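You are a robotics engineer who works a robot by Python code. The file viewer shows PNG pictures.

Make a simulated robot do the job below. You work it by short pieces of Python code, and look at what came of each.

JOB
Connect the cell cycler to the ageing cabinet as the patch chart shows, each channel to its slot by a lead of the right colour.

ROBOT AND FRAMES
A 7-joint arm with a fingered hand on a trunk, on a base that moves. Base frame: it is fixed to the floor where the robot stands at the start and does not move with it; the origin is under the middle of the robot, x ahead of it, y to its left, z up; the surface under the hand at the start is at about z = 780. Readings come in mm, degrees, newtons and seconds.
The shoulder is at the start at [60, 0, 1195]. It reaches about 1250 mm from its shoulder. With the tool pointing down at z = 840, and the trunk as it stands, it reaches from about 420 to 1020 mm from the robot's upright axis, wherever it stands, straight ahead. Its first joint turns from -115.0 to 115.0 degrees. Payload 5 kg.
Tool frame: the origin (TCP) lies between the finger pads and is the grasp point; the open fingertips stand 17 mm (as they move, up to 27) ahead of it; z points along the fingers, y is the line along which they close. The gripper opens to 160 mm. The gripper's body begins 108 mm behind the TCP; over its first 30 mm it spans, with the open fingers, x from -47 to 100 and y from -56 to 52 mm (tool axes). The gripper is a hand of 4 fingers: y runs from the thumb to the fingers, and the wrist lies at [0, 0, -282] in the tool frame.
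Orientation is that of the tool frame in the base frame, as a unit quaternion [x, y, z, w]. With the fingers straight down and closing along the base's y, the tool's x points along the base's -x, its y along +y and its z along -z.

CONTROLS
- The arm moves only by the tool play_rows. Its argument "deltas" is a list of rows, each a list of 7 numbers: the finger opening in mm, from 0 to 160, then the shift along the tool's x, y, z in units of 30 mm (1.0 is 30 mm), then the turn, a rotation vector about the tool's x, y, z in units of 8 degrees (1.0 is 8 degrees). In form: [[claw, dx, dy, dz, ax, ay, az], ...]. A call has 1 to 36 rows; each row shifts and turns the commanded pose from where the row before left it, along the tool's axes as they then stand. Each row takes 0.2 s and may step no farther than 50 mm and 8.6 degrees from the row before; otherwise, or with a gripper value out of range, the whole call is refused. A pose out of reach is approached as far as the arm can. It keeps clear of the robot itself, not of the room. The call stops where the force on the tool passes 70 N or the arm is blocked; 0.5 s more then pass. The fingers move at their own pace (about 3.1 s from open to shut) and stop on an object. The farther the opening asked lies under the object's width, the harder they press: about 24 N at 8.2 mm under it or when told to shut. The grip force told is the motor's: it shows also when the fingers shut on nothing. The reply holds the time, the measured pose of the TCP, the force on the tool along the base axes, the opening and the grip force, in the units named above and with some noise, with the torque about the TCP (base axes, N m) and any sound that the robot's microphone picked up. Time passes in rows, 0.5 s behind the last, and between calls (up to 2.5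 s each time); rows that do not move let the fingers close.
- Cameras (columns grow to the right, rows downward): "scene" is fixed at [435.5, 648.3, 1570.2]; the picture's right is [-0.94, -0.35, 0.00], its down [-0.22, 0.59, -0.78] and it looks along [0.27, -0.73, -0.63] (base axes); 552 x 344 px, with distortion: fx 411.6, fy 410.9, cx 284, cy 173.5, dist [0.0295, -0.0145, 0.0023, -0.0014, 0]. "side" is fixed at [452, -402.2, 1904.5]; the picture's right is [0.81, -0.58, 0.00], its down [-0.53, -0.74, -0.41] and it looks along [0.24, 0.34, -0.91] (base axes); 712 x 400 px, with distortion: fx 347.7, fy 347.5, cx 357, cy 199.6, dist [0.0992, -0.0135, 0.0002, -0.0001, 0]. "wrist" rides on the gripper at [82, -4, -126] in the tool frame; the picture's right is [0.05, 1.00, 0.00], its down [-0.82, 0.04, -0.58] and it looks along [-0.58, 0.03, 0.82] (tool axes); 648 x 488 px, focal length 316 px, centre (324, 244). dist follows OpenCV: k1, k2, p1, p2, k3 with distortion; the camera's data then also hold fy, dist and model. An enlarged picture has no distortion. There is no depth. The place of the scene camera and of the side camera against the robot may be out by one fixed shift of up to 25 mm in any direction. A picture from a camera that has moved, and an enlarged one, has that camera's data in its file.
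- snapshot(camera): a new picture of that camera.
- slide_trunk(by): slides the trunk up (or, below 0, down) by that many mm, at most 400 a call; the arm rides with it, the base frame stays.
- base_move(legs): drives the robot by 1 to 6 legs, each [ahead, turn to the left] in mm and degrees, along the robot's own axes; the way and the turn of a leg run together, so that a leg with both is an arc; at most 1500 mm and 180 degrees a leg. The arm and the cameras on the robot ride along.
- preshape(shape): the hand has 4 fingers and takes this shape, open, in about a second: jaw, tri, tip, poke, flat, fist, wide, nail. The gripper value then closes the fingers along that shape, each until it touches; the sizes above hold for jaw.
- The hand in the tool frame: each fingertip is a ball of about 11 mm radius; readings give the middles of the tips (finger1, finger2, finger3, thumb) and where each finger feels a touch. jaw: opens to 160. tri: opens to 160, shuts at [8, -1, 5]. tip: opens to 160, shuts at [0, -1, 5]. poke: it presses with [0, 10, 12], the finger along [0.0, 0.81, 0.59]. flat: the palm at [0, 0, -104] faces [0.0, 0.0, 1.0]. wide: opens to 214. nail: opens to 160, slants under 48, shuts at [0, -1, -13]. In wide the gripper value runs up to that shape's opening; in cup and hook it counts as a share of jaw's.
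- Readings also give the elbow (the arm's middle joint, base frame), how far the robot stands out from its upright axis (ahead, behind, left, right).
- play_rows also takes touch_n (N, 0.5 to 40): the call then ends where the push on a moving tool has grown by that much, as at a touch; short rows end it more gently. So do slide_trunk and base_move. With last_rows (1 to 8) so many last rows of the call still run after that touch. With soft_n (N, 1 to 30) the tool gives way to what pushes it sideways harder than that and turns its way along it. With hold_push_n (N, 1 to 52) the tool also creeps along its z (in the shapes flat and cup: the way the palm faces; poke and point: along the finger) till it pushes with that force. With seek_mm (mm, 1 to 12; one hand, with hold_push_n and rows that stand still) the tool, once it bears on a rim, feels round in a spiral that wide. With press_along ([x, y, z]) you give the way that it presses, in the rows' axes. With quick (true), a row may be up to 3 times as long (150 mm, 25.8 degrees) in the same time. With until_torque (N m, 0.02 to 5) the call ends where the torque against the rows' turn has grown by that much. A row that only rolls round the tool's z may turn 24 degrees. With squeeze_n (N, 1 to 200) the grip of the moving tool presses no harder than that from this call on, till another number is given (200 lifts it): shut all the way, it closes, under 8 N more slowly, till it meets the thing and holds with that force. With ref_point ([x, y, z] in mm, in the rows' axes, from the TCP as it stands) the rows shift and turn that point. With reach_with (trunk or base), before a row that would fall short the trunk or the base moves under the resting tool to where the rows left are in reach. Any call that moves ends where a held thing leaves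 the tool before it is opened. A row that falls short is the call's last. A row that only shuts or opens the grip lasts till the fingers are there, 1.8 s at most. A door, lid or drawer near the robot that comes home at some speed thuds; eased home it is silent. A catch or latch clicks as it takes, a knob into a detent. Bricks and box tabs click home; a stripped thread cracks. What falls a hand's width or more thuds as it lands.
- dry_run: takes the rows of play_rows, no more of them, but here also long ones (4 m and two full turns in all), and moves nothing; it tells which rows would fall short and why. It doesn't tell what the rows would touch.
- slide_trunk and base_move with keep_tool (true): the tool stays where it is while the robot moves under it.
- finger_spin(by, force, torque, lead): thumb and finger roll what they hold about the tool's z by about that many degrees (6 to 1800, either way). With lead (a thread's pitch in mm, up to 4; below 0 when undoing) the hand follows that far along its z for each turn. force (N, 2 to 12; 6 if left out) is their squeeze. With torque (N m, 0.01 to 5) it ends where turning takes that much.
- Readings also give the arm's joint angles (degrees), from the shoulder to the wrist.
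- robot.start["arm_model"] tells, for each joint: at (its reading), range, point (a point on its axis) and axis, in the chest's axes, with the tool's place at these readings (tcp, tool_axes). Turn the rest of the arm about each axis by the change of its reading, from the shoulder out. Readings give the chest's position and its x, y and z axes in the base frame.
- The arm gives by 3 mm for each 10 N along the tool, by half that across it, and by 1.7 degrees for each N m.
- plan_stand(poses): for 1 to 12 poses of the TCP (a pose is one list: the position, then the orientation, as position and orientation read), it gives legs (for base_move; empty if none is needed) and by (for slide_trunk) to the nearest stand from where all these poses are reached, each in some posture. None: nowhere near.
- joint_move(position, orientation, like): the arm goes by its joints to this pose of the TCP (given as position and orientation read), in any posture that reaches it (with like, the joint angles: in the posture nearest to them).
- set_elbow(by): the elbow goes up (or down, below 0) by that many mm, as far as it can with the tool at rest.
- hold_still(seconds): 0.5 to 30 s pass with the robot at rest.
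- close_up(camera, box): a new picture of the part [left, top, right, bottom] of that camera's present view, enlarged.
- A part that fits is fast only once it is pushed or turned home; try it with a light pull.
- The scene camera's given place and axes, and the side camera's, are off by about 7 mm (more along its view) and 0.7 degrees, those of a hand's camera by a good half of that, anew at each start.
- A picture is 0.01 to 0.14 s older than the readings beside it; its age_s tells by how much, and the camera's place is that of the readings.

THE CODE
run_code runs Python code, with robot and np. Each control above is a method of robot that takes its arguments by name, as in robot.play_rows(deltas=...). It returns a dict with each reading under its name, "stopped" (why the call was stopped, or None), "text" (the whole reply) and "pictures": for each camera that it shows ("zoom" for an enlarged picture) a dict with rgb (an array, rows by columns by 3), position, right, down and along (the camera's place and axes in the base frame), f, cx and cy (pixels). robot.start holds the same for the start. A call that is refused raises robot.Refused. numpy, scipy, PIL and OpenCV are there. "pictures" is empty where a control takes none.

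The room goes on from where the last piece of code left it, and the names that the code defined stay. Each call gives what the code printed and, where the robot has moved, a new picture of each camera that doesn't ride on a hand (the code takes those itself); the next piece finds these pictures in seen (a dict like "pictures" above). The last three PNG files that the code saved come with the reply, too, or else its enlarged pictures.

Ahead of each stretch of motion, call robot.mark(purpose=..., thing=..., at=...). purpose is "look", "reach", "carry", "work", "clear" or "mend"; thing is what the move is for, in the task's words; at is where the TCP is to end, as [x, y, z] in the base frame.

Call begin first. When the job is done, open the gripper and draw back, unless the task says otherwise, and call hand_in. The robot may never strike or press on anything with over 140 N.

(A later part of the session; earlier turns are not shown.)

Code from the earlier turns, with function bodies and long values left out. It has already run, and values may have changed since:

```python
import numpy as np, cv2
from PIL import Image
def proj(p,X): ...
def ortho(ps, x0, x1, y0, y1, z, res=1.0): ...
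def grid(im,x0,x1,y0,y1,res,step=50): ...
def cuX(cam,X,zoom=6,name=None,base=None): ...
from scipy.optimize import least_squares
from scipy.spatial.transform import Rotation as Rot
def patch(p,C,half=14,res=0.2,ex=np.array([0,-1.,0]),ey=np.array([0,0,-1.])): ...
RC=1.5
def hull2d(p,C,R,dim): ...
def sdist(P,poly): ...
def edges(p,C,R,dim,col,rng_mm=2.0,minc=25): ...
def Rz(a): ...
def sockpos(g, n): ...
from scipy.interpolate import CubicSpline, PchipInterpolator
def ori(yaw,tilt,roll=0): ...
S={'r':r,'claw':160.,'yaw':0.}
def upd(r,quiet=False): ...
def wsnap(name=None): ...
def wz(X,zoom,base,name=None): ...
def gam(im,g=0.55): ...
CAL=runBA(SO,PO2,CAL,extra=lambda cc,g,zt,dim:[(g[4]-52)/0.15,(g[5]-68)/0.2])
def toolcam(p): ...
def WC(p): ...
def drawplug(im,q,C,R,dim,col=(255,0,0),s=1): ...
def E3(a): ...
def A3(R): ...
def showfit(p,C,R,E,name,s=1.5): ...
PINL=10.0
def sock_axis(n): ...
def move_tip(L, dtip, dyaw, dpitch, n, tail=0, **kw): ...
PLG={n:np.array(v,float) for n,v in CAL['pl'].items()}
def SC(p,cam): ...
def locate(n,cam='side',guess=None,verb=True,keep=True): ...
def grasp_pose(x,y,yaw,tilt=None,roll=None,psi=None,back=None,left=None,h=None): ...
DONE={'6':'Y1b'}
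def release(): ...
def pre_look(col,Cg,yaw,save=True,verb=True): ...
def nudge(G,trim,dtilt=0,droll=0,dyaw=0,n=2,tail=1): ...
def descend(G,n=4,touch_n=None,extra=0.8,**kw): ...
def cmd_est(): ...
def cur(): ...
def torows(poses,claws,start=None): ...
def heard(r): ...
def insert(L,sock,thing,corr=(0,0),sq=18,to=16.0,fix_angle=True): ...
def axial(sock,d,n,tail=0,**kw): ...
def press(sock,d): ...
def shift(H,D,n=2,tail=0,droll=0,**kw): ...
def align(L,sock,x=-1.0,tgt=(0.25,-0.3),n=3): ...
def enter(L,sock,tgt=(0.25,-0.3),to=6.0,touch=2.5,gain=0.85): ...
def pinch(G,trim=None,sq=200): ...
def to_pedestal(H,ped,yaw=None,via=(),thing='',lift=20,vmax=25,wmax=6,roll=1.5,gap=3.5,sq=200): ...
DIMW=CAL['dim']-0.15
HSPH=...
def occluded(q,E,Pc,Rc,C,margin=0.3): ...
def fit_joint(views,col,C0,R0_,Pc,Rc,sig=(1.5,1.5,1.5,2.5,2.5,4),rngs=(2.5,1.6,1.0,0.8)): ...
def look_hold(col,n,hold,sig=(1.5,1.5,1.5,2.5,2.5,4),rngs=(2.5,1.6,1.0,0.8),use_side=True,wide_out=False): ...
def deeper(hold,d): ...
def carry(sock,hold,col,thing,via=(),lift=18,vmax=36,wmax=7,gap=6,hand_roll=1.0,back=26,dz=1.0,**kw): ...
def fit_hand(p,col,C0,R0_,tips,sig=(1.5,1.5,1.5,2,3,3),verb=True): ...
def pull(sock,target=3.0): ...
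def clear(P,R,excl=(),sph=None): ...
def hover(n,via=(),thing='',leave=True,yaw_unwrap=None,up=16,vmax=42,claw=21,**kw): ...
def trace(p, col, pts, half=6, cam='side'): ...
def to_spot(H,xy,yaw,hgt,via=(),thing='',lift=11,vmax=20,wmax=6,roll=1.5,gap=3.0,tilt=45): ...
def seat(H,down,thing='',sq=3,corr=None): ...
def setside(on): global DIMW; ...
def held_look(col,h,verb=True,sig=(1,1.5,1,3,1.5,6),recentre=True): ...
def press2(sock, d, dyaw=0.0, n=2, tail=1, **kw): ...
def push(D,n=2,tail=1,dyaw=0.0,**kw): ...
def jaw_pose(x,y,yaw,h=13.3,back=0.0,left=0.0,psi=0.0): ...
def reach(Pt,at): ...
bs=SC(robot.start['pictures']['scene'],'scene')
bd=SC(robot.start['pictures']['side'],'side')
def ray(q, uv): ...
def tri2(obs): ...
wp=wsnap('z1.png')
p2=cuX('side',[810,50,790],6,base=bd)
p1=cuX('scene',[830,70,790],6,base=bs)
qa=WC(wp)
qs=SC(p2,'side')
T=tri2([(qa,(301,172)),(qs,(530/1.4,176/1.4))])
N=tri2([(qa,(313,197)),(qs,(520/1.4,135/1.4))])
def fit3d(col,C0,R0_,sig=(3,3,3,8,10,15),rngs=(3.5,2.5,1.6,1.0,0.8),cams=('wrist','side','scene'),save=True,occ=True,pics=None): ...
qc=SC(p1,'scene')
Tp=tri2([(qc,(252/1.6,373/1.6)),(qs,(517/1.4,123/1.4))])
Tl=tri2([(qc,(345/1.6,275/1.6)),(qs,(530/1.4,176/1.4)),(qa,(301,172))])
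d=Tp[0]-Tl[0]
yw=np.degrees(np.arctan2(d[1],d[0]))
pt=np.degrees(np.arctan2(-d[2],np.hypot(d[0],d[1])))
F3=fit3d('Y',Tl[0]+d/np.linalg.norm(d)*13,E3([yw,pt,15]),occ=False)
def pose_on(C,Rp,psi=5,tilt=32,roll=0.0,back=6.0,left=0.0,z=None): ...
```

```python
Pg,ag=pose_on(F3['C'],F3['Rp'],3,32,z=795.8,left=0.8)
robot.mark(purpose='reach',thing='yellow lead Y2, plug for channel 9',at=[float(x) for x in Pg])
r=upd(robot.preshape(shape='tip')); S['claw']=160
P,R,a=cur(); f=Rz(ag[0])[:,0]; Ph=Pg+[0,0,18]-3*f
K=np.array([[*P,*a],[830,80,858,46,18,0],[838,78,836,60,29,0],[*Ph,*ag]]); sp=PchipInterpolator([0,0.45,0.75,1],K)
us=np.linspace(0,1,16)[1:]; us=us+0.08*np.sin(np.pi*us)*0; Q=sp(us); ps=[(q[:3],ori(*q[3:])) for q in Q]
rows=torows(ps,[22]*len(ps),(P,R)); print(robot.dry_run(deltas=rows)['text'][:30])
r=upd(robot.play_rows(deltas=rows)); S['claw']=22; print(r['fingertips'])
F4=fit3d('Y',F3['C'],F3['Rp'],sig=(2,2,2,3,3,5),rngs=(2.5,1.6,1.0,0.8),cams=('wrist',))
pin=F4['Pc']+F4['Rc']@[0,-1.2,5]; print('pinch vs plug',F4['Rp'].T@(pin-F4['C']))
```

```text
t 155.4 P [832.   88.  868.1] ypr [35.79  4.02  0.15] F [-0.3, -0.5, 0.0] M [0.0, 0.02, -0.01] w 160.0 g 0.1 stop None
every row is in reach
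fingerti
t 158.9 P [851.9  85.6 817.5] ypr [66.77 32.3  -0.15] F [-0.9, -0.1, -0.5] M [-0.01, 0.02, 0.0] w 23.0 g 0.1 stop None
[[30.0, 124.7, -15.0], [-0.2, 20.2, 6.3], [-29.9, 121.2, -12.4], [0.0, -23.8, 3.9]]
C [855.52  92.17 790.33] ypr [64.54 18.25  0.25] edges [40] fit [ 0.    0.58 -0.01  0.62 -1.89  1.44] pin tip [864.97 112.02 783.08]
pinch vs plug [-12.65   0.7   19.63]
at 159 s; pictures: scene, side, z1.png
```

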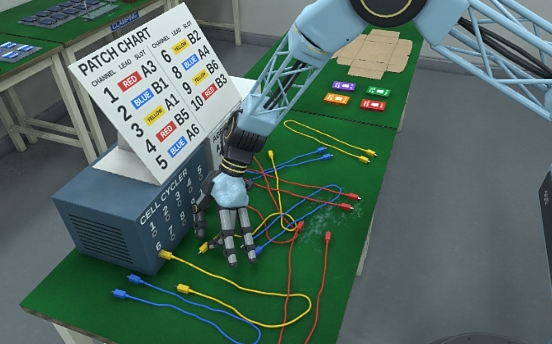

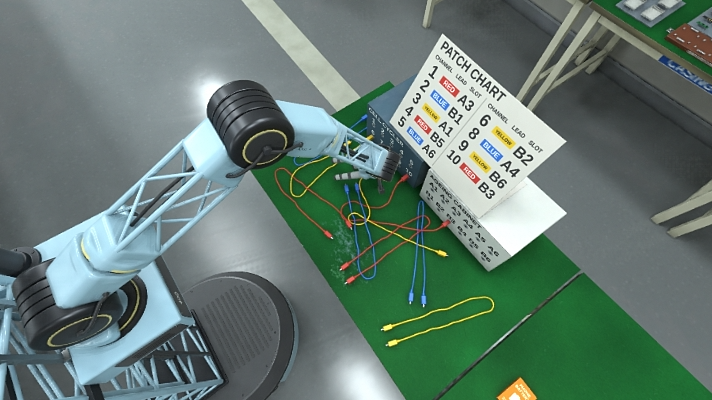

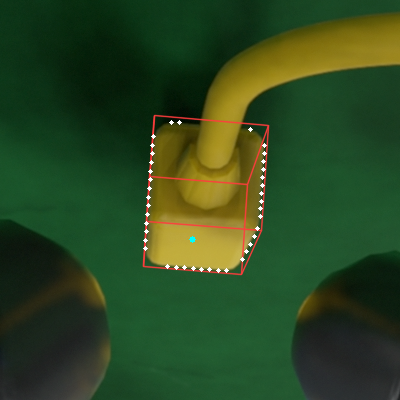

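```python
def desc_to(F,Pg,ag,zs=(.25,.6,.88,1),touch=6,claw=None):
    Pc,Rc=F['Pc'],F['Rc']; dR=Rot.from_matrix(ori(*ag)@Rc.T).as_rotvec(); D=Pg-Pc; ps=[]
    for z in zs:
        u=min(1,z/0.55); ps.append((Pc+D*[u,u,z],Rot.from_rotvec(dR*u).as_matrix()@Rc))
    c=S['claw'] if claw is None else claw
    r=upd(robot.play_rows(deltas=torows(ps,[c]*len(ps),(Pc,Rc)),touch_n=touch)); S['claw']=c; print('shift',D,r['fingertips'],r.get('touch')); return r
Pg,ag=pose_on(F4['C'],F4['Rp'],3,32,z=795.9,left=0.6,back=5.5)
r=desc_to(F4,Pg,ag)
F5=fit3d('Y',F4['C'],F4['Rp'],sig=(1.5,1.5,1.5,3,2,4),rngs=(2.5,1.6,1.0,0.8),cams=('wrist',))
pin=F5['Pc']+F5['Rc']@[0,-1.2,5]; print('pinch vs plug',F5['Rp'].T@(pin-F5['C']),pin)
```

```text
t 160.3 P [851.6  87.3 800.6] ypr [67.85 32.21  0.03] F [0.9, 0.5, -0.1] M [0.01, -0.02, -0.03] w 23.3 g 0.1 stop None
shift [  0.88   1.7  -17.02] [[30.2, 123.7, -13.9], [-0.3, 20.8, 6.0], [-29.9, 121.4, -12.0], [0.0, -23.8, 3.9]] None
C [855.79  92.74 791.53] ypr [64.56 18.21  0.13] edges [9] fit [ 0.22  0.    1.34  0.02 -0.04 -0.12] pin tip [865.23 112.6  784.3 ]
pinch vs plug [-4.42 -0.08  3.21] [854.49  89.82 795.96]
at 160 s; pictures: scene, side, z1.png
```

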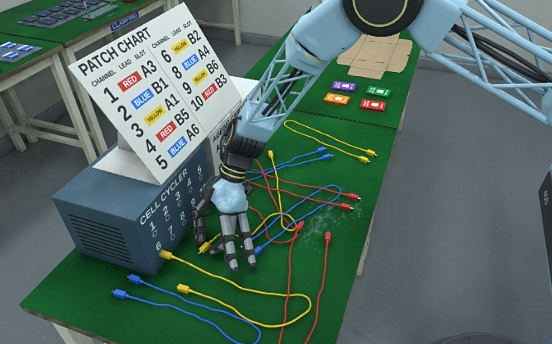

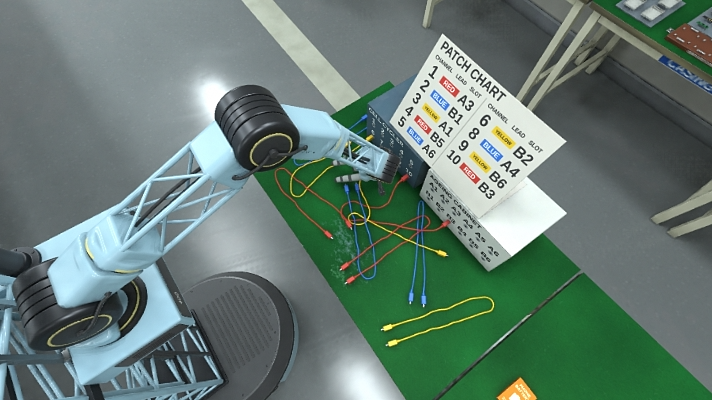

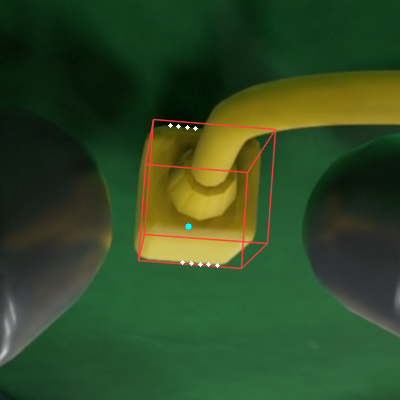

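```python
G=pre_look('Y',F4['C'],64.5,save=False,verb=False) if False else None
Pc,Rc=F5['Pc'],F5['Rc']; hold0=(Rc.T@(F4['C']-Pc),Rc.T@F4['Rp'])
r=upd(robot.play_rows(deltas=[[0,0,0,0,0,0,0]],squeeze_n=200)); S['claw']=0; print(r['fingertips'],r.get('touch'))
H=held_look('Y',hold0,sig=(1.5,1.5,1.5,4,5,6)); Image.fromarray(np.hstack([H['im'],H['raw']])).save('z1.png')
```

```text
t 161.8 P [851.2  87.4 800.9] ypr [67.9  32.18  0.18] F [-1.2, -0.5, 2.0] M [0.0, 0.22, 0.01] w 11.2 g 24.0 stop None
[[30.2, 112.9, -4.8], [0.3, 14.4, 5.5], [-30.2, 111.0, -4.9], [0.9, -14.4, 2.4]] [[35.3, 112.4, 2.1], [-0.2, 7.1, 3.9], None, [-0.3, -6.0, 3.9]]
held: pinch vs plug [-4.54 -1.42  2.29] plug ypr [62.58 19.59 -3.22] psi 5.3 edge offsets thumb/finger -4.46 -3.67 n 15
at 162 s; pictures: scene, side, z1.png
```

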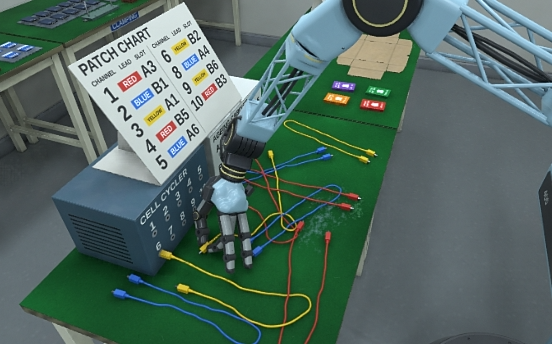

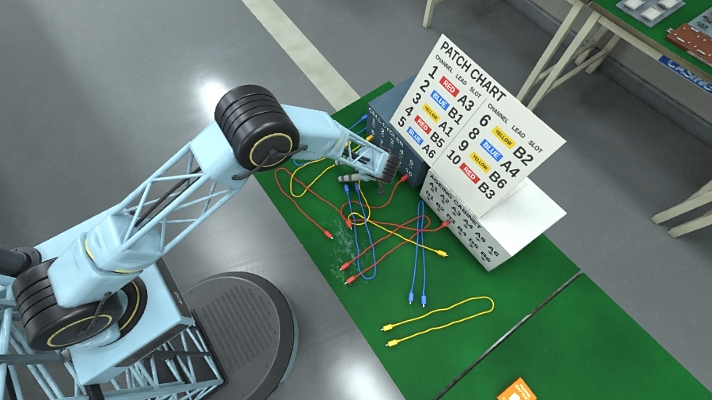

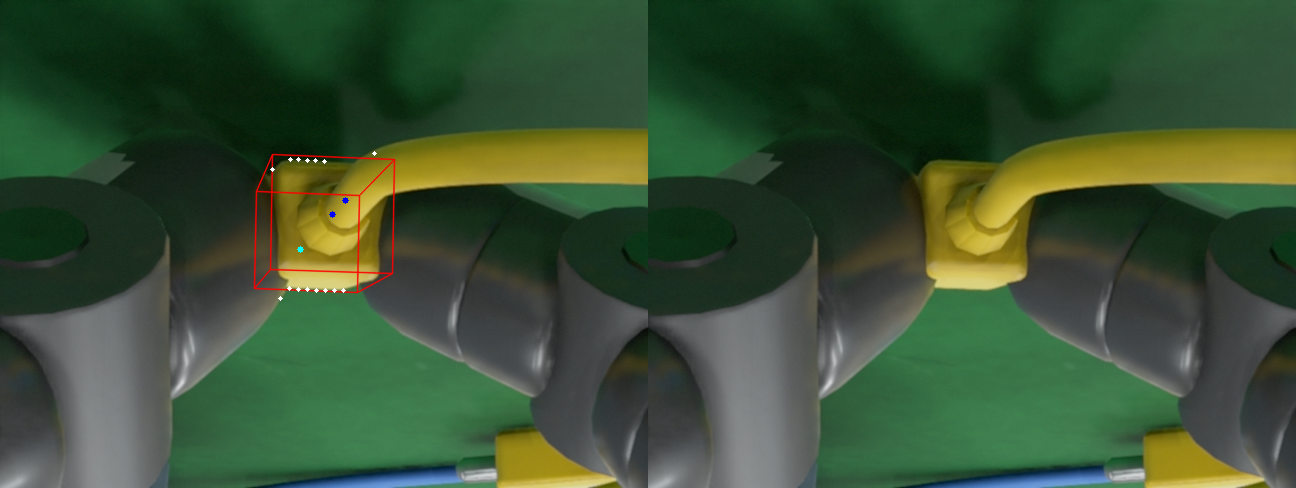

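```python
hold=H['hold']; hold=(hold[0],hold[1]@E3([2.0,0,0]))
L=carry('9',hold,'Y','yellow plug to channel 9',via=[[846,52,834,36,44,0.5]],lift=16,gap=8,sig=(2,2,2,4,4,5))
```

```text
rows 13 target [888.95   8.65 829.14] [ 3.43 51.96  1.  ]
t 164.9 P [890.9   7.7 827.9] ypr [ 3.27 51.61  0.71] F [0.2, 0.5, -0.3] M [0.03, 0.0, -0.03] w 11.1 g 24.3 stop None
[[30.2, 98.3, 2.8], [0.3, 14.4, 5.5], [-29.3, 95.5, 3.8], [0.9, -14.4, 2.4]] [None, [-0.7, 7.1, 5.5], None, [-0.2, -5.9, 4.3]]
sockets ['3', '4', '5', '7'] ['3', '4', '5', '8', '9', 'A1'] edges [14, 16] fit [-0.76 -0.36  0.14 -4.93  0.67 -0.76]
plug ypr [-4.7   0.86 -1.65] hand [ 3.27 51.68  0.74] pinch vs plug [-3.65 -2.04  2.06] TIP-SOCKET [-7.52 -3.23 -0.05] sd 0.47 0.18
at 165 s; pictures: scene, side, z1.png
```

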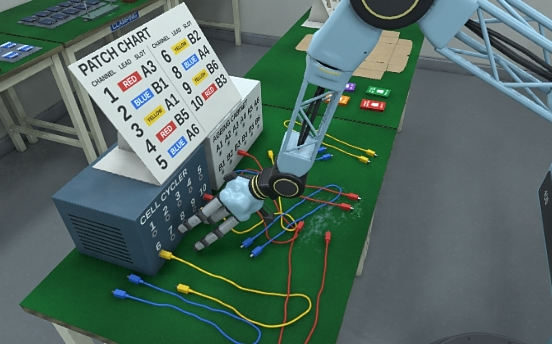

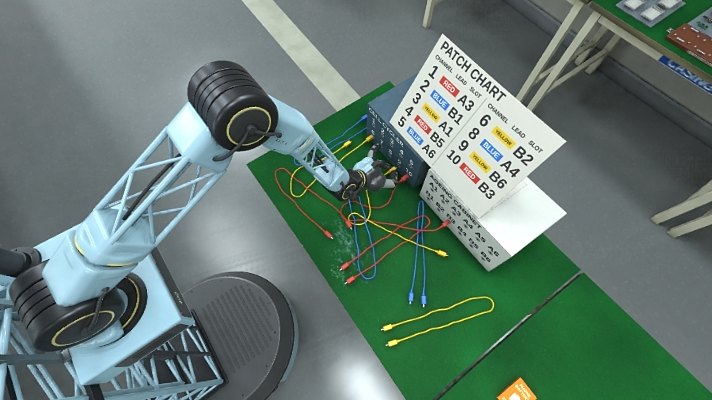

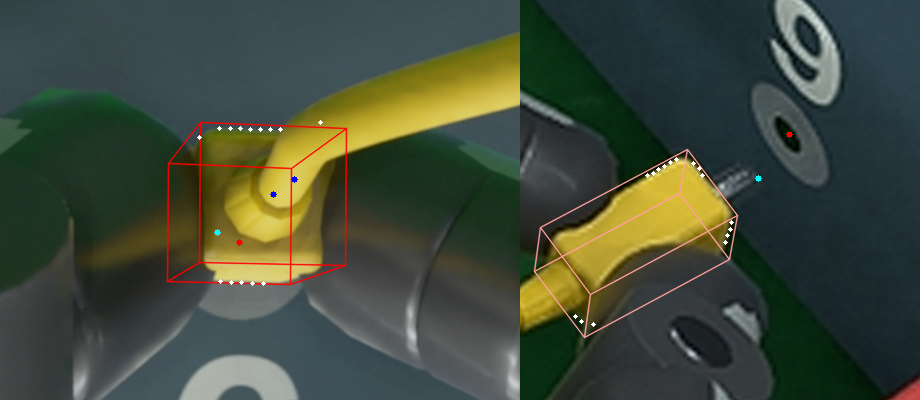

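```python
print(HSPH)
b=L['b']; qs=SC(b,'side'); u,v_=proj(qs,L['C']).astype(int)
crop=cv2.resize(b['rgb'][v_-45:v_+40,u-50:u+60],None,fx=8,fy=8,interpolation=cv2.INTER_CUBIC)
Image.fromarray(crop).save('z1.png')
a6=wz(L['C'],6,L['wp']); Image.fromarray(gam(a6['rgb'],.8)).save('z2.png')
p1=cuX('scene',L['C'],6,base=bs); Image.fromarray(cv2.resize(p1['rgb'],None,fx=1.6,fy=1.6,interpolation=cv2.INTER_CUBIC)).save('z3.png')
```

```text
[[   0.1   12.     5.7   11.6]
 [   0.2  -17.     3.8   13.3]
 [   0.    20.    -5.    11.6]
 [   0.   -25.    -7.    13.3]
 [   0.    31.   -17.    16. ]
 [   0.   -35.   -21.    18. ]
 [   0.    44.   -33.    13. ]
 [   0.   -48.   -38.    15. ]
 [   0.   -64.   -57.    21. ]
 [   0.    56.   -50.    18. ]
 [   0.   -55.   -80.    17. ]
 [   0.   -45.  -100.    20. ]
 [   0.   -15.  -135.    48. ]
 [   0.    15.  -135.    48. ]
 [ -48.     0.  -170.    22. ]
 [   0.     0.  -190.    45. ]]
at 165 s; pictures: z1.png, z2.png, z3.png
```

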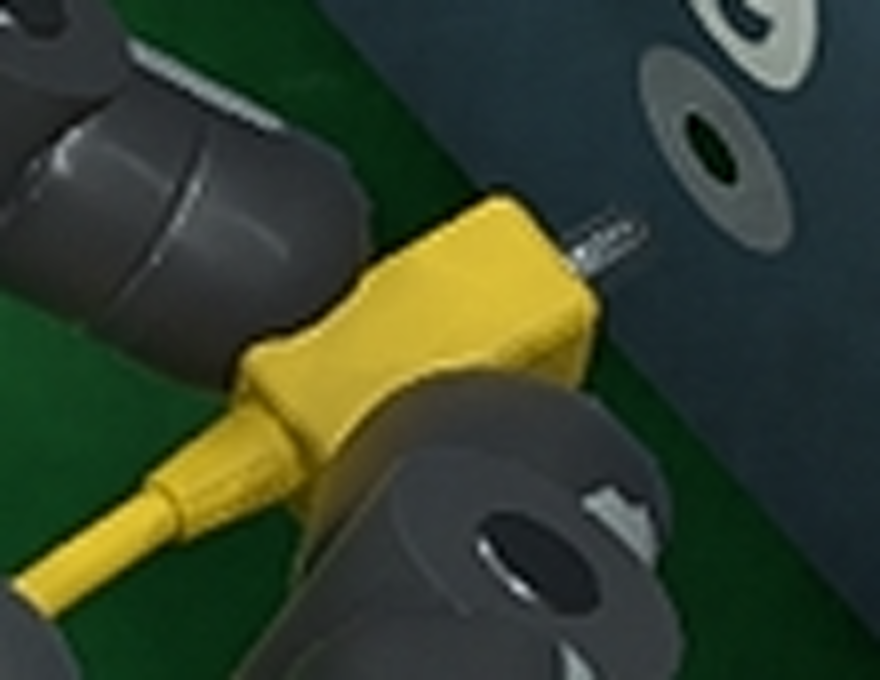

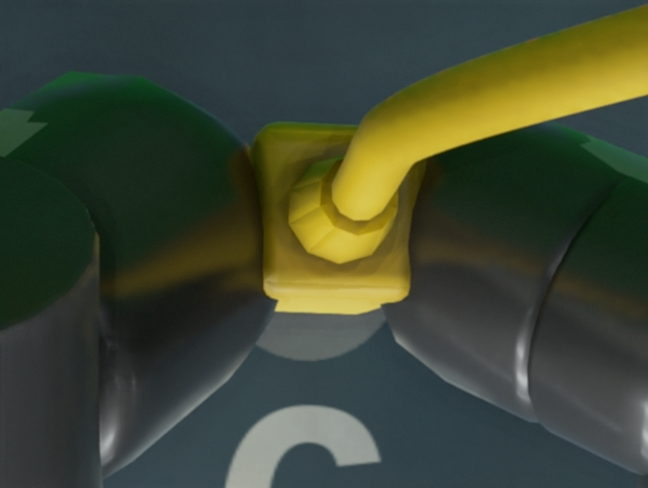

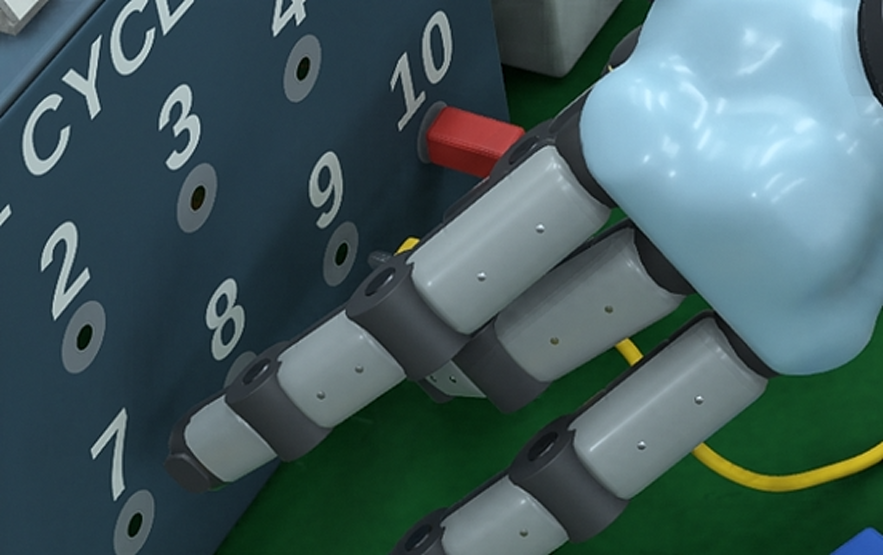

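```python
def fit_joint2(views,col,C0,R0_,Pc,Rc,sig=(1.5,1.5,1.5,2.5,2.5,4),rngs=(2.5,1.6,1.0,0.8),ymid=-1.6,marg=0.3):
    # as fit_joint, with: the plug centred between the pads, and edge points dropped where the colour goes on outside (cord)
    v=np.zeros(6)
    def pr(v): return C0+R0_@v[:3], R0_@E3(v[3:])
    for rng in rngs:
        C,R=pr(v); Es=[]
        for q,dm,sg in views:
            E=edges(q,C,R,dm,col,rng,minc=18)
            if len(E): E=E[~occluded(q,E,Pc,Rc,C,margin=marg if q.get('cam')=='wrist' else -1.2)]
            Es.append(E)
        def res(v):
            C,R=pr(v); out=[]
            for (q,dm,sg),E in zip(views,Es):
                if not len(E): continue
                poly,r=hull2d(q,C,R,dm); d=(sdist(E,poly)-r)/(r/RC)/sg; out.append(d/(1+d*d)**0.42)
            lat=(R.T@(Pc+Rc@[0,ymid,5]-C))[1]
            return np.concatenate(out+[v/np.array(sig),[lat/0.35]])
        f=least_squares(res,v); v=f.x
    C,R=pr(v); cov=np.linalg.inv(f.jac.T@f.jac); lever=CAL['dim'][0]/2+PINL
    Jy=np.array([0,1,0,lever*np.pi/180,0,0]); Jz=np.array([0,0,1,0,-lever*np.pi/180,0])
    return C,R,Es,v,(np.sqrt(Jy@cov@Jy),np.sqrt(Jz@cov@Jz))
for yw in (-5,-2,0,2,4):
    Rq=E3([yw,0.8,0]); e=proj(qs,np.array([L['C']+Rq@[-12,6.2,5.8],L['C']+Rq@[12,6.2,5.8]])); d=e[1]-e[0]; print(yw,round(np.degrees(np.arctan2(-d[1],d[0])),1))
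fit_joint_old=fit_joint
_fj=fit_joint; fit_joint=fit_joint2
hold=(L['hold'][0]+[0,-1.2,0],L['hold'][1]@E3([4.0,0,0]))
L=look_hold('Y','9',hold,sig=(1.5,1.5,1.5,3,3,4),rngs=(1.6,1.2,0.8,0.7))
```

```text
-5 27.7
-2 30.7
0 32.6
2 34.6
4 36.6
sockets ['3', '4', '5', '7'] ['3', '4', '5', '8', '9', 'A1'] edges [12, 19] fit [-0.85  0.15  0.14  1.8   0.09 -0.05]
plug ypr [ 1.1   1.11 -1.6 ] hand [ 3.27 51.68  0.75] pinch vs plug [-3.04 -0.64  1.97] TIP-SOCKET [-8.23 -1.92 -0.03] sd 0.49 0.17
at 165 s; pictures: z1.png
```

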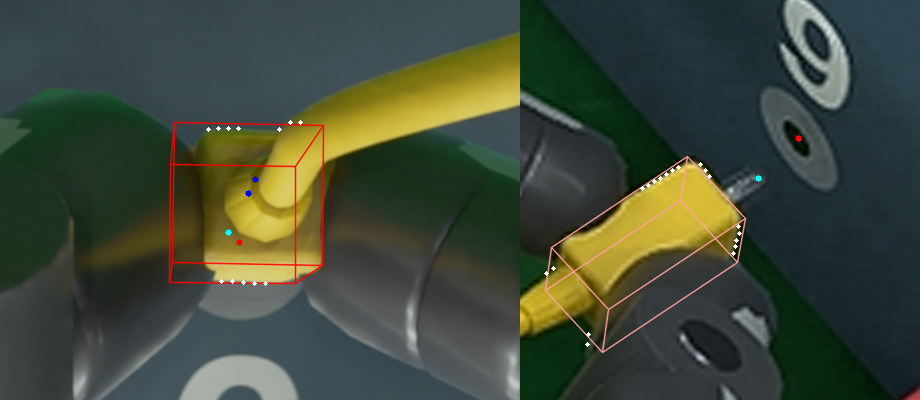

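```python
def align2(L,sock,x=-2.0,tgt=(0,0),dyaw=0.0,dpitch=0.0,n=3):
    S0=sockpos(CAL['g'],sock); Ax=Rz(sock_axis(sock))
    return move_tip(L,S0+Ax@np.array([x,*tgt])-L['tip'],dyaw,dpitch,n)
robot.mark(purpose='work',thing='yellow plug into channel 9',at=[float(x) for x in L['Pc']+[17,1.5,0]])
r=align2(L,'9',dyaw=2.0,dpitch=-1.0)
hold=(L['hold'][0]+[0,0.6,0],L['hold'][1]@E3([-1.5,0,0]))
L=look_hold('Y','9',hold,sig=(1.2,1.2,1.2,1.5,2,3),rngs=(1.6,1.2,0.8,0.7))
b=L['b']; qs=SC(b,'side'); u,v_=proj(qs,L['C']).astype(int)
crop=cv2.resize(b['rgb'][v_-45:v_+30,u-40:u+60],None,fx=6,fy=6,interpolation=cv2.INTER_CUBIC); Image.fromarray(crop).save('z2.png')
```

```text
t 166.0 P [894.3   9.1 827.6] ypr [ 4.82 52.53  0.44] F [0.1, -0.2, -0.1] M [-0.01, 0.01, 0.0] w 11.1 g 23.9 stop None
sockets ['3', '4', '5', '7'] ['3', '4', '5', '8', '9', 'A1'] edges [12, 18] fit [ 0.14 -0.48 -0.04  0.8  -0.07 -0.15]
plug ypr [ 2.04  0.08 -1.96] hand [ 4.92 52.61  0.5 ] pinch vs plug [-3.13 -0.8   1.98] TIP-SOCKET [-2.91 -0.07  0.68] sd 0.41 0.19
at 166 s; pictures: scene, side, z1.png, z2.png
```

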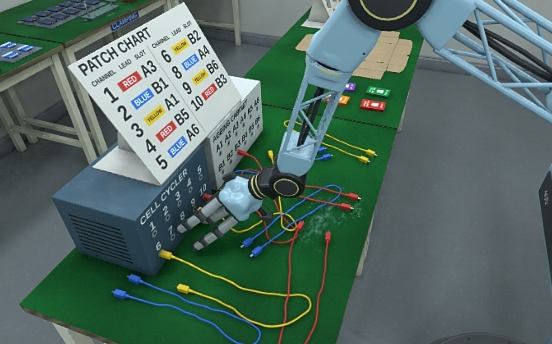

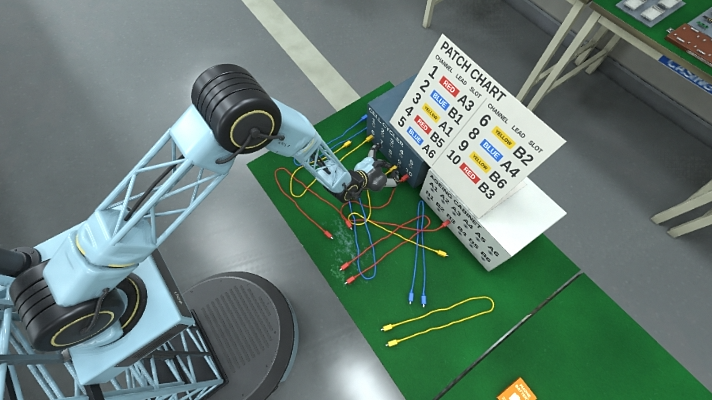

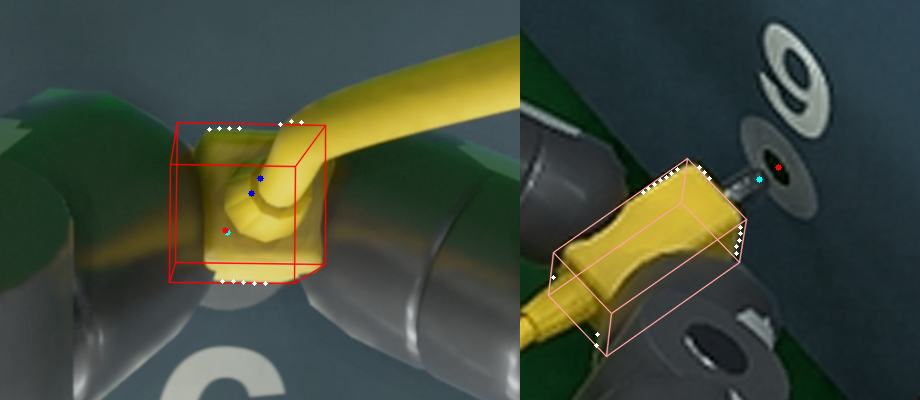

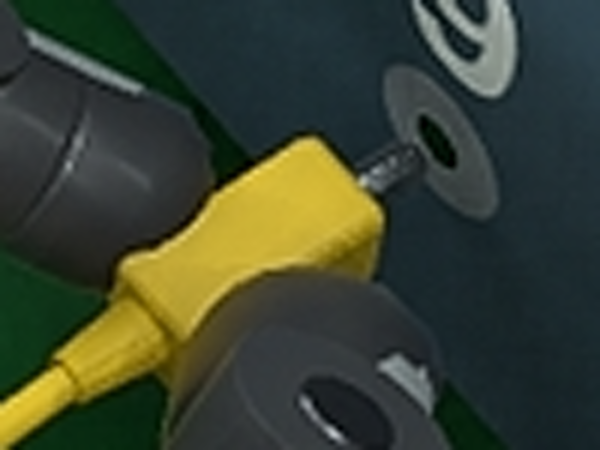

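```python
def home(L,sock,tgt=(0,0),gain=0.75,touch=4.5,extra=5.5):
    r=enter(L,sock,tgt=tgt,to=4.0,touch=touch,gain=gain)
    if r['stopped'] or -r['ft_force'][0]>touch: return 'met something'
    r=push(Rz(sock_axis(sock))@[5.5+extra,0,0],n=6,tail=1,touch_n=14)
    return 'snap' if heard(r) else 'no snap'
st=home(L,'9'); print(st)
if st=='snap': print('pull',pull('9'))
L2=look_hold('Y','9',L['hold'],sig=(1.2,1.2,1.2,1.5,2,3),rngs=(1.6,1.2,0.8,0.7))
```

```text
t 168.3 P [900.4   9.5 827.1] ypr [ 4.82 52.53  0.44] F [-1.6, 0.6, -0.3] M [0.0, 0.0, 0.03] w 11.3 g 24.4 stop stopped in row 7: the force on the tool changed by as much as was asked; the commanded pose now lies on the row's line, as far along as the tool got
[] [None, [-0.1, 7.0, 4.4], None, [0.1, -5.4, 4.0]]
met something
sockets ['3', '4', '7'] ['3', '4', '5', '8', 'A1'] edges [13, 19] fit [ 0.22  0.09 -0.03  0.94  0.05  0.56]
plug ypr [ 3.02  0.07 -1.39] hand [ 4.95 52.71  0.51] pinch vs plug [-3.36 -0.82  2.01] TIP-SOCKET [2.55 0.22 0.77] sd 0.39 0.16
at 168 s; pictures: scene, side, z1.png
```

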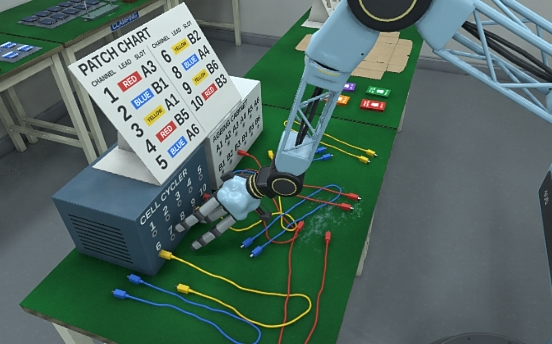

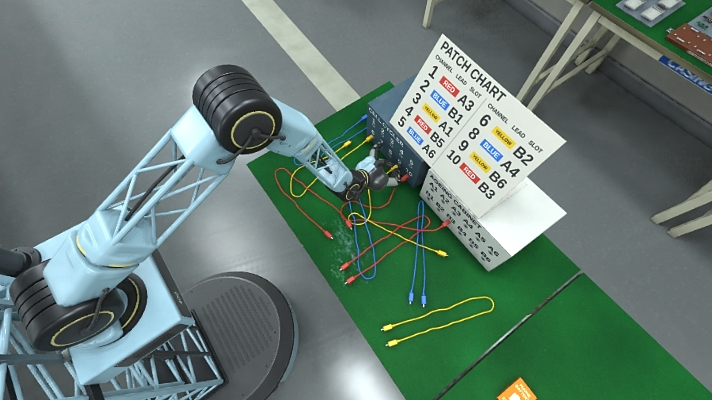

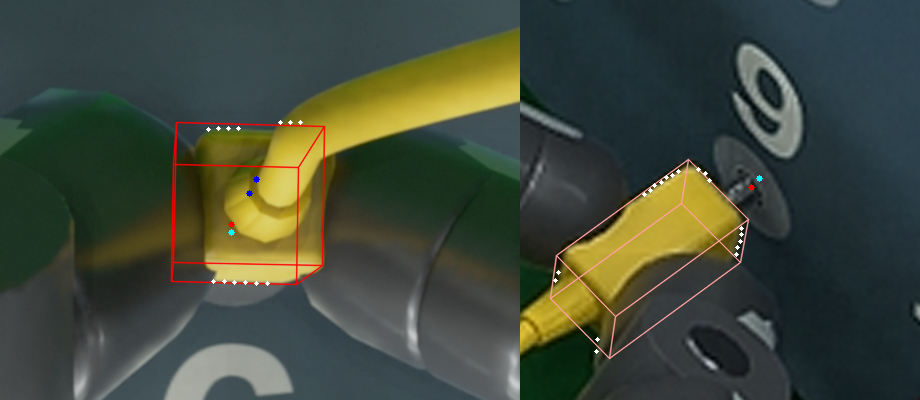

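```python
r=push([12.0,0,-0.4],n=6,tail=1,touch_n=15)
if heard(r): print('pull',pull('9'))
L2=look_hold('Y','9',L2['hold'],sig=(1.2,1.2,1.2,1.5,2,3),rngs=(1.6,1.2,0.8,0.7))
```

```text
t 169.8 P [906.9   8.2 827.3] ypr [ 5.18 52.53  0.39] F [-12.0, -1.3, -0.1] M [0.01, -0.02, 0.24] w 11.5 g 24.4 stop None
['heard: snap'] None [None, [0.0, 7.7, 4.1], [-35.9, 97.7, 10.7], [0.5, -6.3, 4.2]]
t 171.1 P [907.3   7.1 828.7] ypr [ 5.38 52.69  0.53] F [1.4, 1.0, 0.2] M [0.0, -0.02, 0.06] w 11.4 g 23.5 stop None
[] [1.02, 0.97, -0.68] [None, [-0.7, 6.7, 5.5], [-36.0, 94.2, 12.3], [0.7, -5.0, 4.3]]
pull 1.02
sockets ['3', '4', '7'] ['3', '4', '5', '8', 'A1'] edges [14, 17] fit [-0.44 -0.05  0.06  0.52  0.22  0.42]
plug ypr [ 3.94  0.36 -0.95] hand [ 5.36 52.65  0.53] pinch vs plug [-2.93 -0.73  1.95] TIP-SOCKET [8.61 0.32 0.7 ] sd 0.39 0.17
at 171 s; pictures: scene, side, z1.png
```

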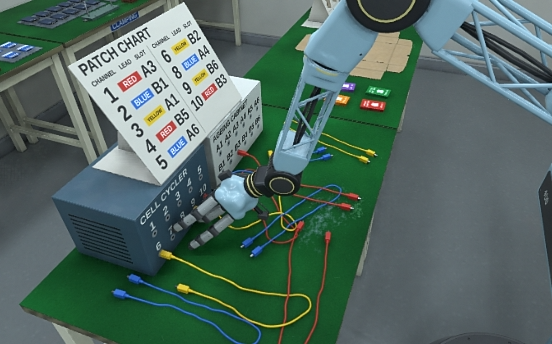

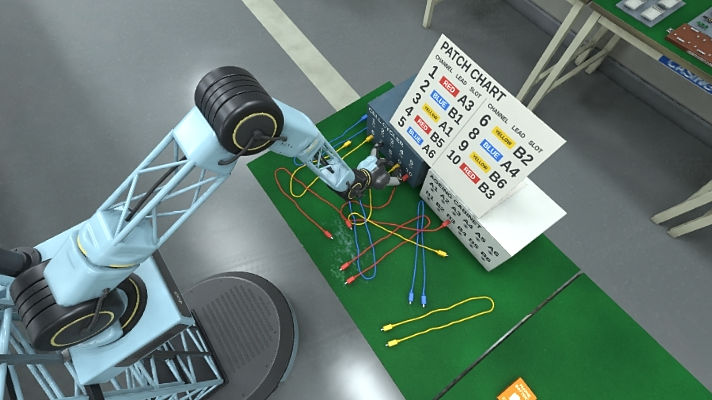

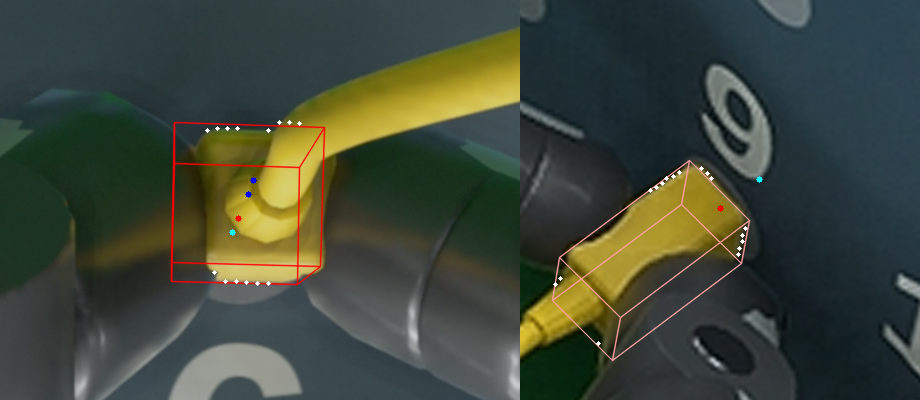

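```python
r=axial('9',-1.6,1,tail=2)
L2=look_hold('Y','9',L2['hold'],sig=(1.2,1.2,1.2,1.5,2,3),rngs=(1.6,1.2,0.8,0.7))
```

```text
t 171.7 P [907.1   6.9 828.5] ypr [ 5.38 52.69  0.53] F [4.3, 1.2, -0.2] M [0.02, 0.0, 0.1] w 11.2 g 23.9 stop None
[] [4.03, 1.2, 0.04] [None, [0.0, 7.4, 5.7], None, [-0.1, -6.3, 4.4]]
sockets ['3', '4', '7'] ['3', '4', '5', '8', 'A1'] edges [13, 16] fit [ 0.16 -0.09  0.04  0.61 -0.47 -0.22]
plug ypr [ 4.54 -0.15 -1.15] hand [ 5.35 52.7   0.55] pinch vs plug [-3.09 -0.61  1.93] TIP-SOCKET [8.52 0.39 0.71] sd 0.39 0.16
at 172 s; pictures: scene, side, z1.png
```

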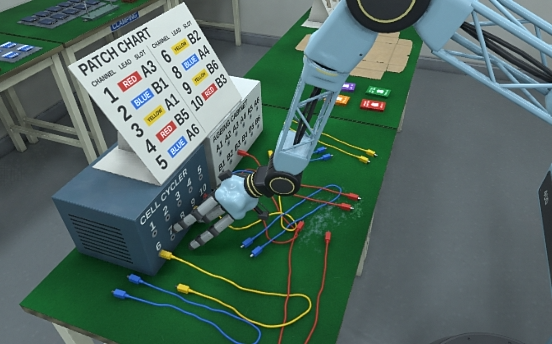

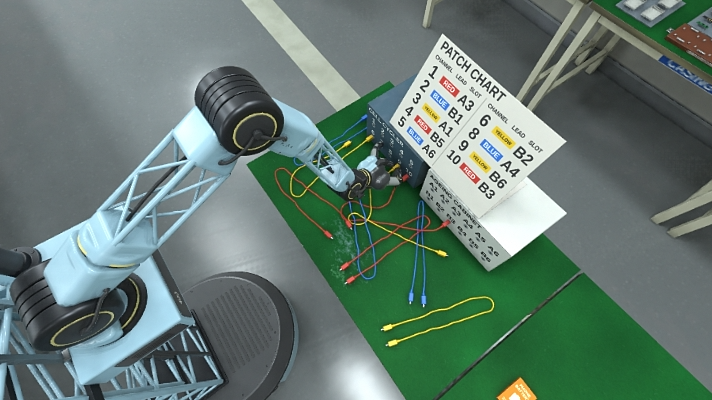

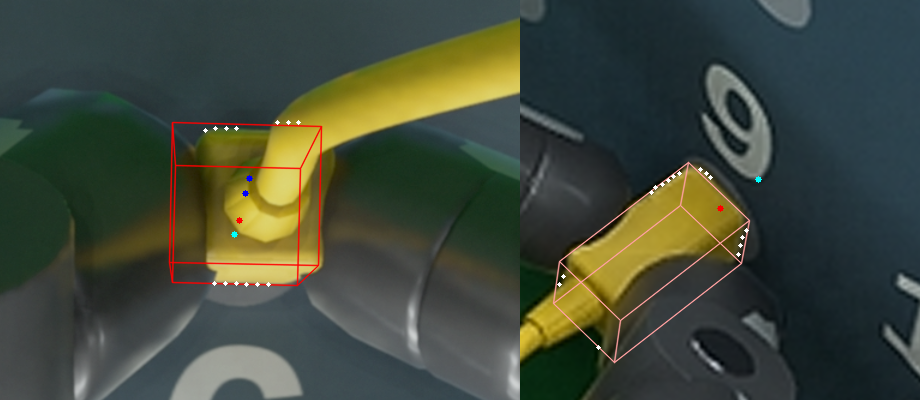

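```python
release(); DONE['9']='Y2b'; PLG.pop('Y2b',None)
for n in ['Bl2a','Bl2b']: locate(n,cam='scene')
def patch(x,y,w=240,h=200,res=0.4,cams=('scene','side'),name='z1.png',z=783):
    B=(x-h/2,x+h/2,y-w/2,y+w/2); ims=[]
    for cam in cams:
        p=cuX(cam,[x,y,z],5,base=bs if cam=='scene' else bd); ims.append(grid(ortho([SC(p,cam)],*B,z,res),*B,res))
    Image.fromarray(np.hstack(ims)).save(name)
patch(760,10)
```

```text
t 173.6 P [907.2   7.  828.2] ypr [ 5.38 52.64  0.54] F [-0.4, -0.1, -0.7] M [-0.01, 0.01, 0.02] w 21.3 g 0.1 stop None
Traceback (most recent call last):
  File "code126", line 3, in <module>
    for n in ['Bl2a','Bl2b']: locate(n,cam='scene')
                              ~~~~~~^^^^^^^^^^^^^^^
  File "code41", line 8, in locate
    r_=fitflat(q_,n[0],*gq,z=zc,dim=CAL['dim'])
  File "code8", line 56, in fitflat
    x,y=onz(p,c[0],c[1],z)[:2]
        ~~~^^^^^^^^^^^^^^^
  File "code3", line 17, in onz
    d=ray(p,u,v); return p['position']+d*(z-p['position'][2])/d[2]
TypeError: ray() takes 2 positional arguments but 3 were given
at 174 s; pictures: scene, side, 631_zoom.png
```

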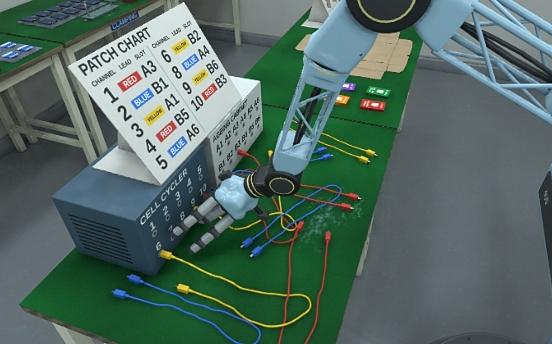

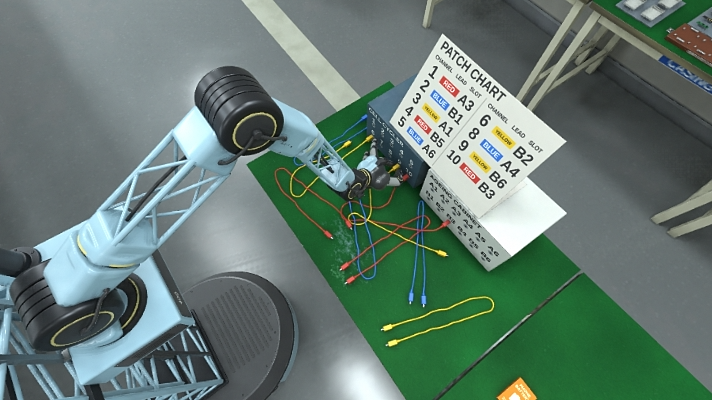

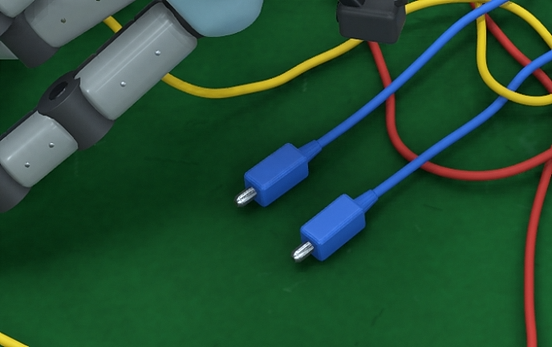

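```python
import linecache,re,ast
srcs={k:''.join(v[2]) for k,v in linecache.cache.items() if k.startswith('code') and len(v)>=3}
defs={}
for k in sorted(srcs,key=lambda s:int(s[4:])):
    try: t=ast.parse(srcs[k])
    except Exception: continue
    for nd in t.body:
        if isinstance(nd,ast.FunctionDef): defs.setdefault(nd.name,[]).append((k,ast.get_source_segment(srcs[k],nd)))
for nm in ['ray','tri2','push','home','patch','reach','jaw_pose','fit3d','press2','align2','pose_on','desc_to']: print(nm,[k for k,_ in defs.get(nm,[])])
ray_uv=ray
def tri2(obs):
    A=np.zeros((3,3)); b=np.zeros(3)
    for q,uv in obs:
        o,d=ray_uv(q,uv); M=np.eye(3)-np.outer(d,d); A+=M; b+=M@o
    X=np.linalg.solve(A,b); return X,[round(float(np.linalg.norm(np.cross(X-ray_uv(q,uv)[0],ray_uv(q,uv)[1]))),2) for q,uv in obs]
print(defs['ray'][0][1]); exec(defs['ray'][-2][1])
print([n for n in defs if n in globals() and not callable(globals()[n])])
for n in ['Bl2a','Bl2b']: locate(n,cam='scene',keep=False)
def patch(x,y,w=240,h=200,res=0.4,cams=('scene','side'),name='z1.png',z=783):
    B=(x-h/2,x+h/2,y-w/2,y+w/2); ims=[]
    for cam in cams:
        p=cuX(cam,[x,y,z],4,base=bs if cam=='scene' else bd); ims.append(grid(ortho([SC(p,cam)],*B,z,res),*B,res))
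    Image.fromarray(np.hstack(ims)).save(name)
patch(760,10)
```

```text
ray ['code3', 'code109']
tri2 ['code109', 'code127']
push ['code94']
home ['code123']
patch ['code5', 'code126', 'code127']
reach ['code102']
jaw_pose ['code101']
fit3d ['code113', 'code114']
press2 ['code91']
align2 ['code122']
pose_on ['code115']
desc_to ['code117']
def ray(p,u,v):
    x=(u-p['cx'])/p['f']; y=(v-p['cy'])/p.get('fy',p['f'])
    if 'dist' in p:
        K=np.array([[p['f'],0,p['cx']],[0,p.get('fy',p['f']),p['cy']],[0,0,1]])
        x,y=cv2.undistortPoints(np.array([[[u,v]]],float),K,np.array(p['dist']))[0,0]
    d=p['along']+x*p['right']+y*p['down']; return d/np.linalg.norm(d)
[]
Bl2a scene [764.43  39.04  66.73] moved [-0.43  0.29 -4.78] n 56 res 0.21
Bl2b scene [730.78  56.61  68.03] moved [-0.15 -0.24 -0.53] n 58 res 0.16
at 174 s; pictures: z1.png
```

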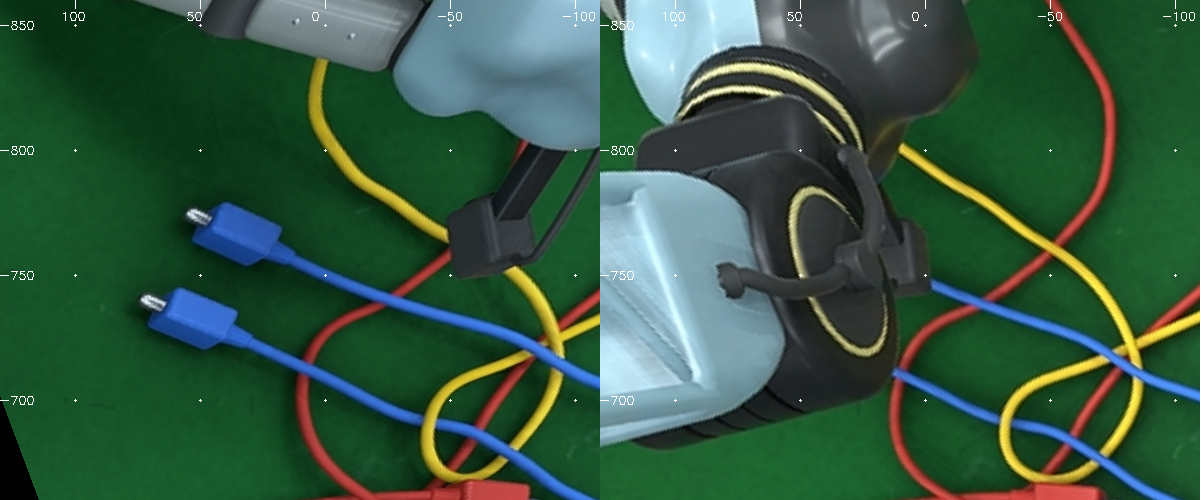

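```python
print([n for n,v in defs.items() if 'patch(' in v[-1][1] and n!='patch'])
PLG['Bl2b']=np.array([730.8,56.7,68.3]); PLG['Bl2a']=np.array([764.6,38.9,69.5])
G=hover('Bl2b',via=[[800,30,868,36,46,0]],thing='blue lead Bl2, plug for channel 8',psi=4,left=3.0)
```

```text
['findring']
rows 13 least clearance (9.6, 'Bl2a', 0) at grasp [(-0.2, 'Bl2a', 0), (21.8, 'R1a', 14), (47.4, 'R1b', 12)]
t 176.7 P [718.7  51.2 813.2] ypr [72.36 45.13 -0.69] F [-0.2, -0.9, -1.0] M [0.01, 0.01, 0.0] w 19.6 g 0.1 stop None
pinch vs plug centre (along, left, up) [-7.01  8.17 22.62] ball height 29.0 psi 5.9 tilt, roll [45.13 -0.77] n 40 C [731.71  57.92 787.5 ]
at 177 s; pictures: scene, side, z1.png
```

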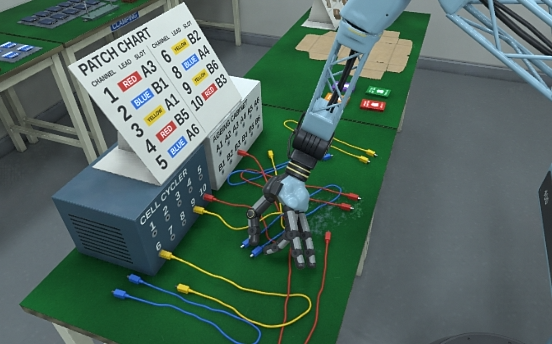

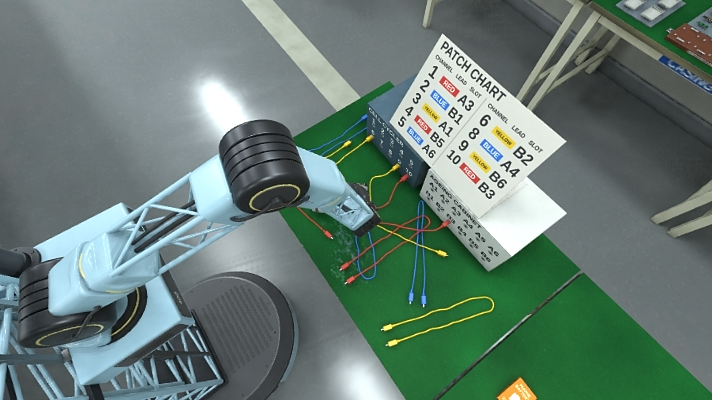

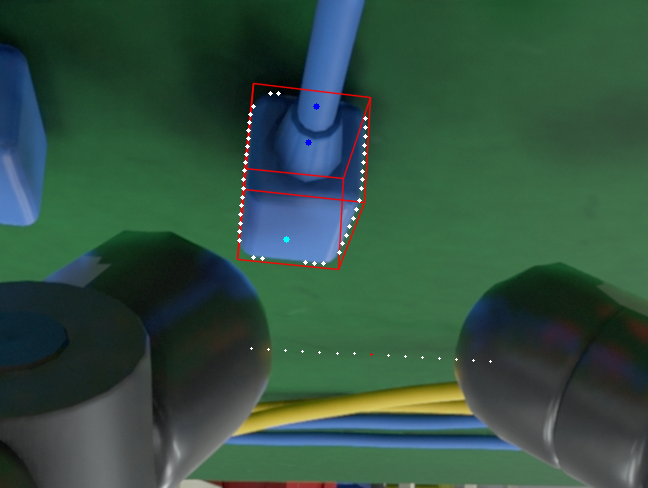

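```python
region=patch; exec(defs['patch'][0][1])
G=descend(G,n=4,extra=2.2)
```

```text
t 177.9 P [722.8  48.4 798.2] ypr [70.27 45.17 -0.17] F [1.7, 0.5, 4.2] M [0.05, 0.4, -0.07] w 19.5 g 0.0 stop None
shift [  4.74  -1.89 -16.48] touch [[36.0, 125.5, -9.1], None, None, [6.0, -35.8, 3.9]]
pinch vs plug centre (along, left, up) [-8.48  2.22  9.02] ball height 15.4 psi 3.8 tilt, roll [45.   -0.08] n 39 C [731.66  57.68 785.46]
at 178 s; pictures: scene, side, z1.png
```

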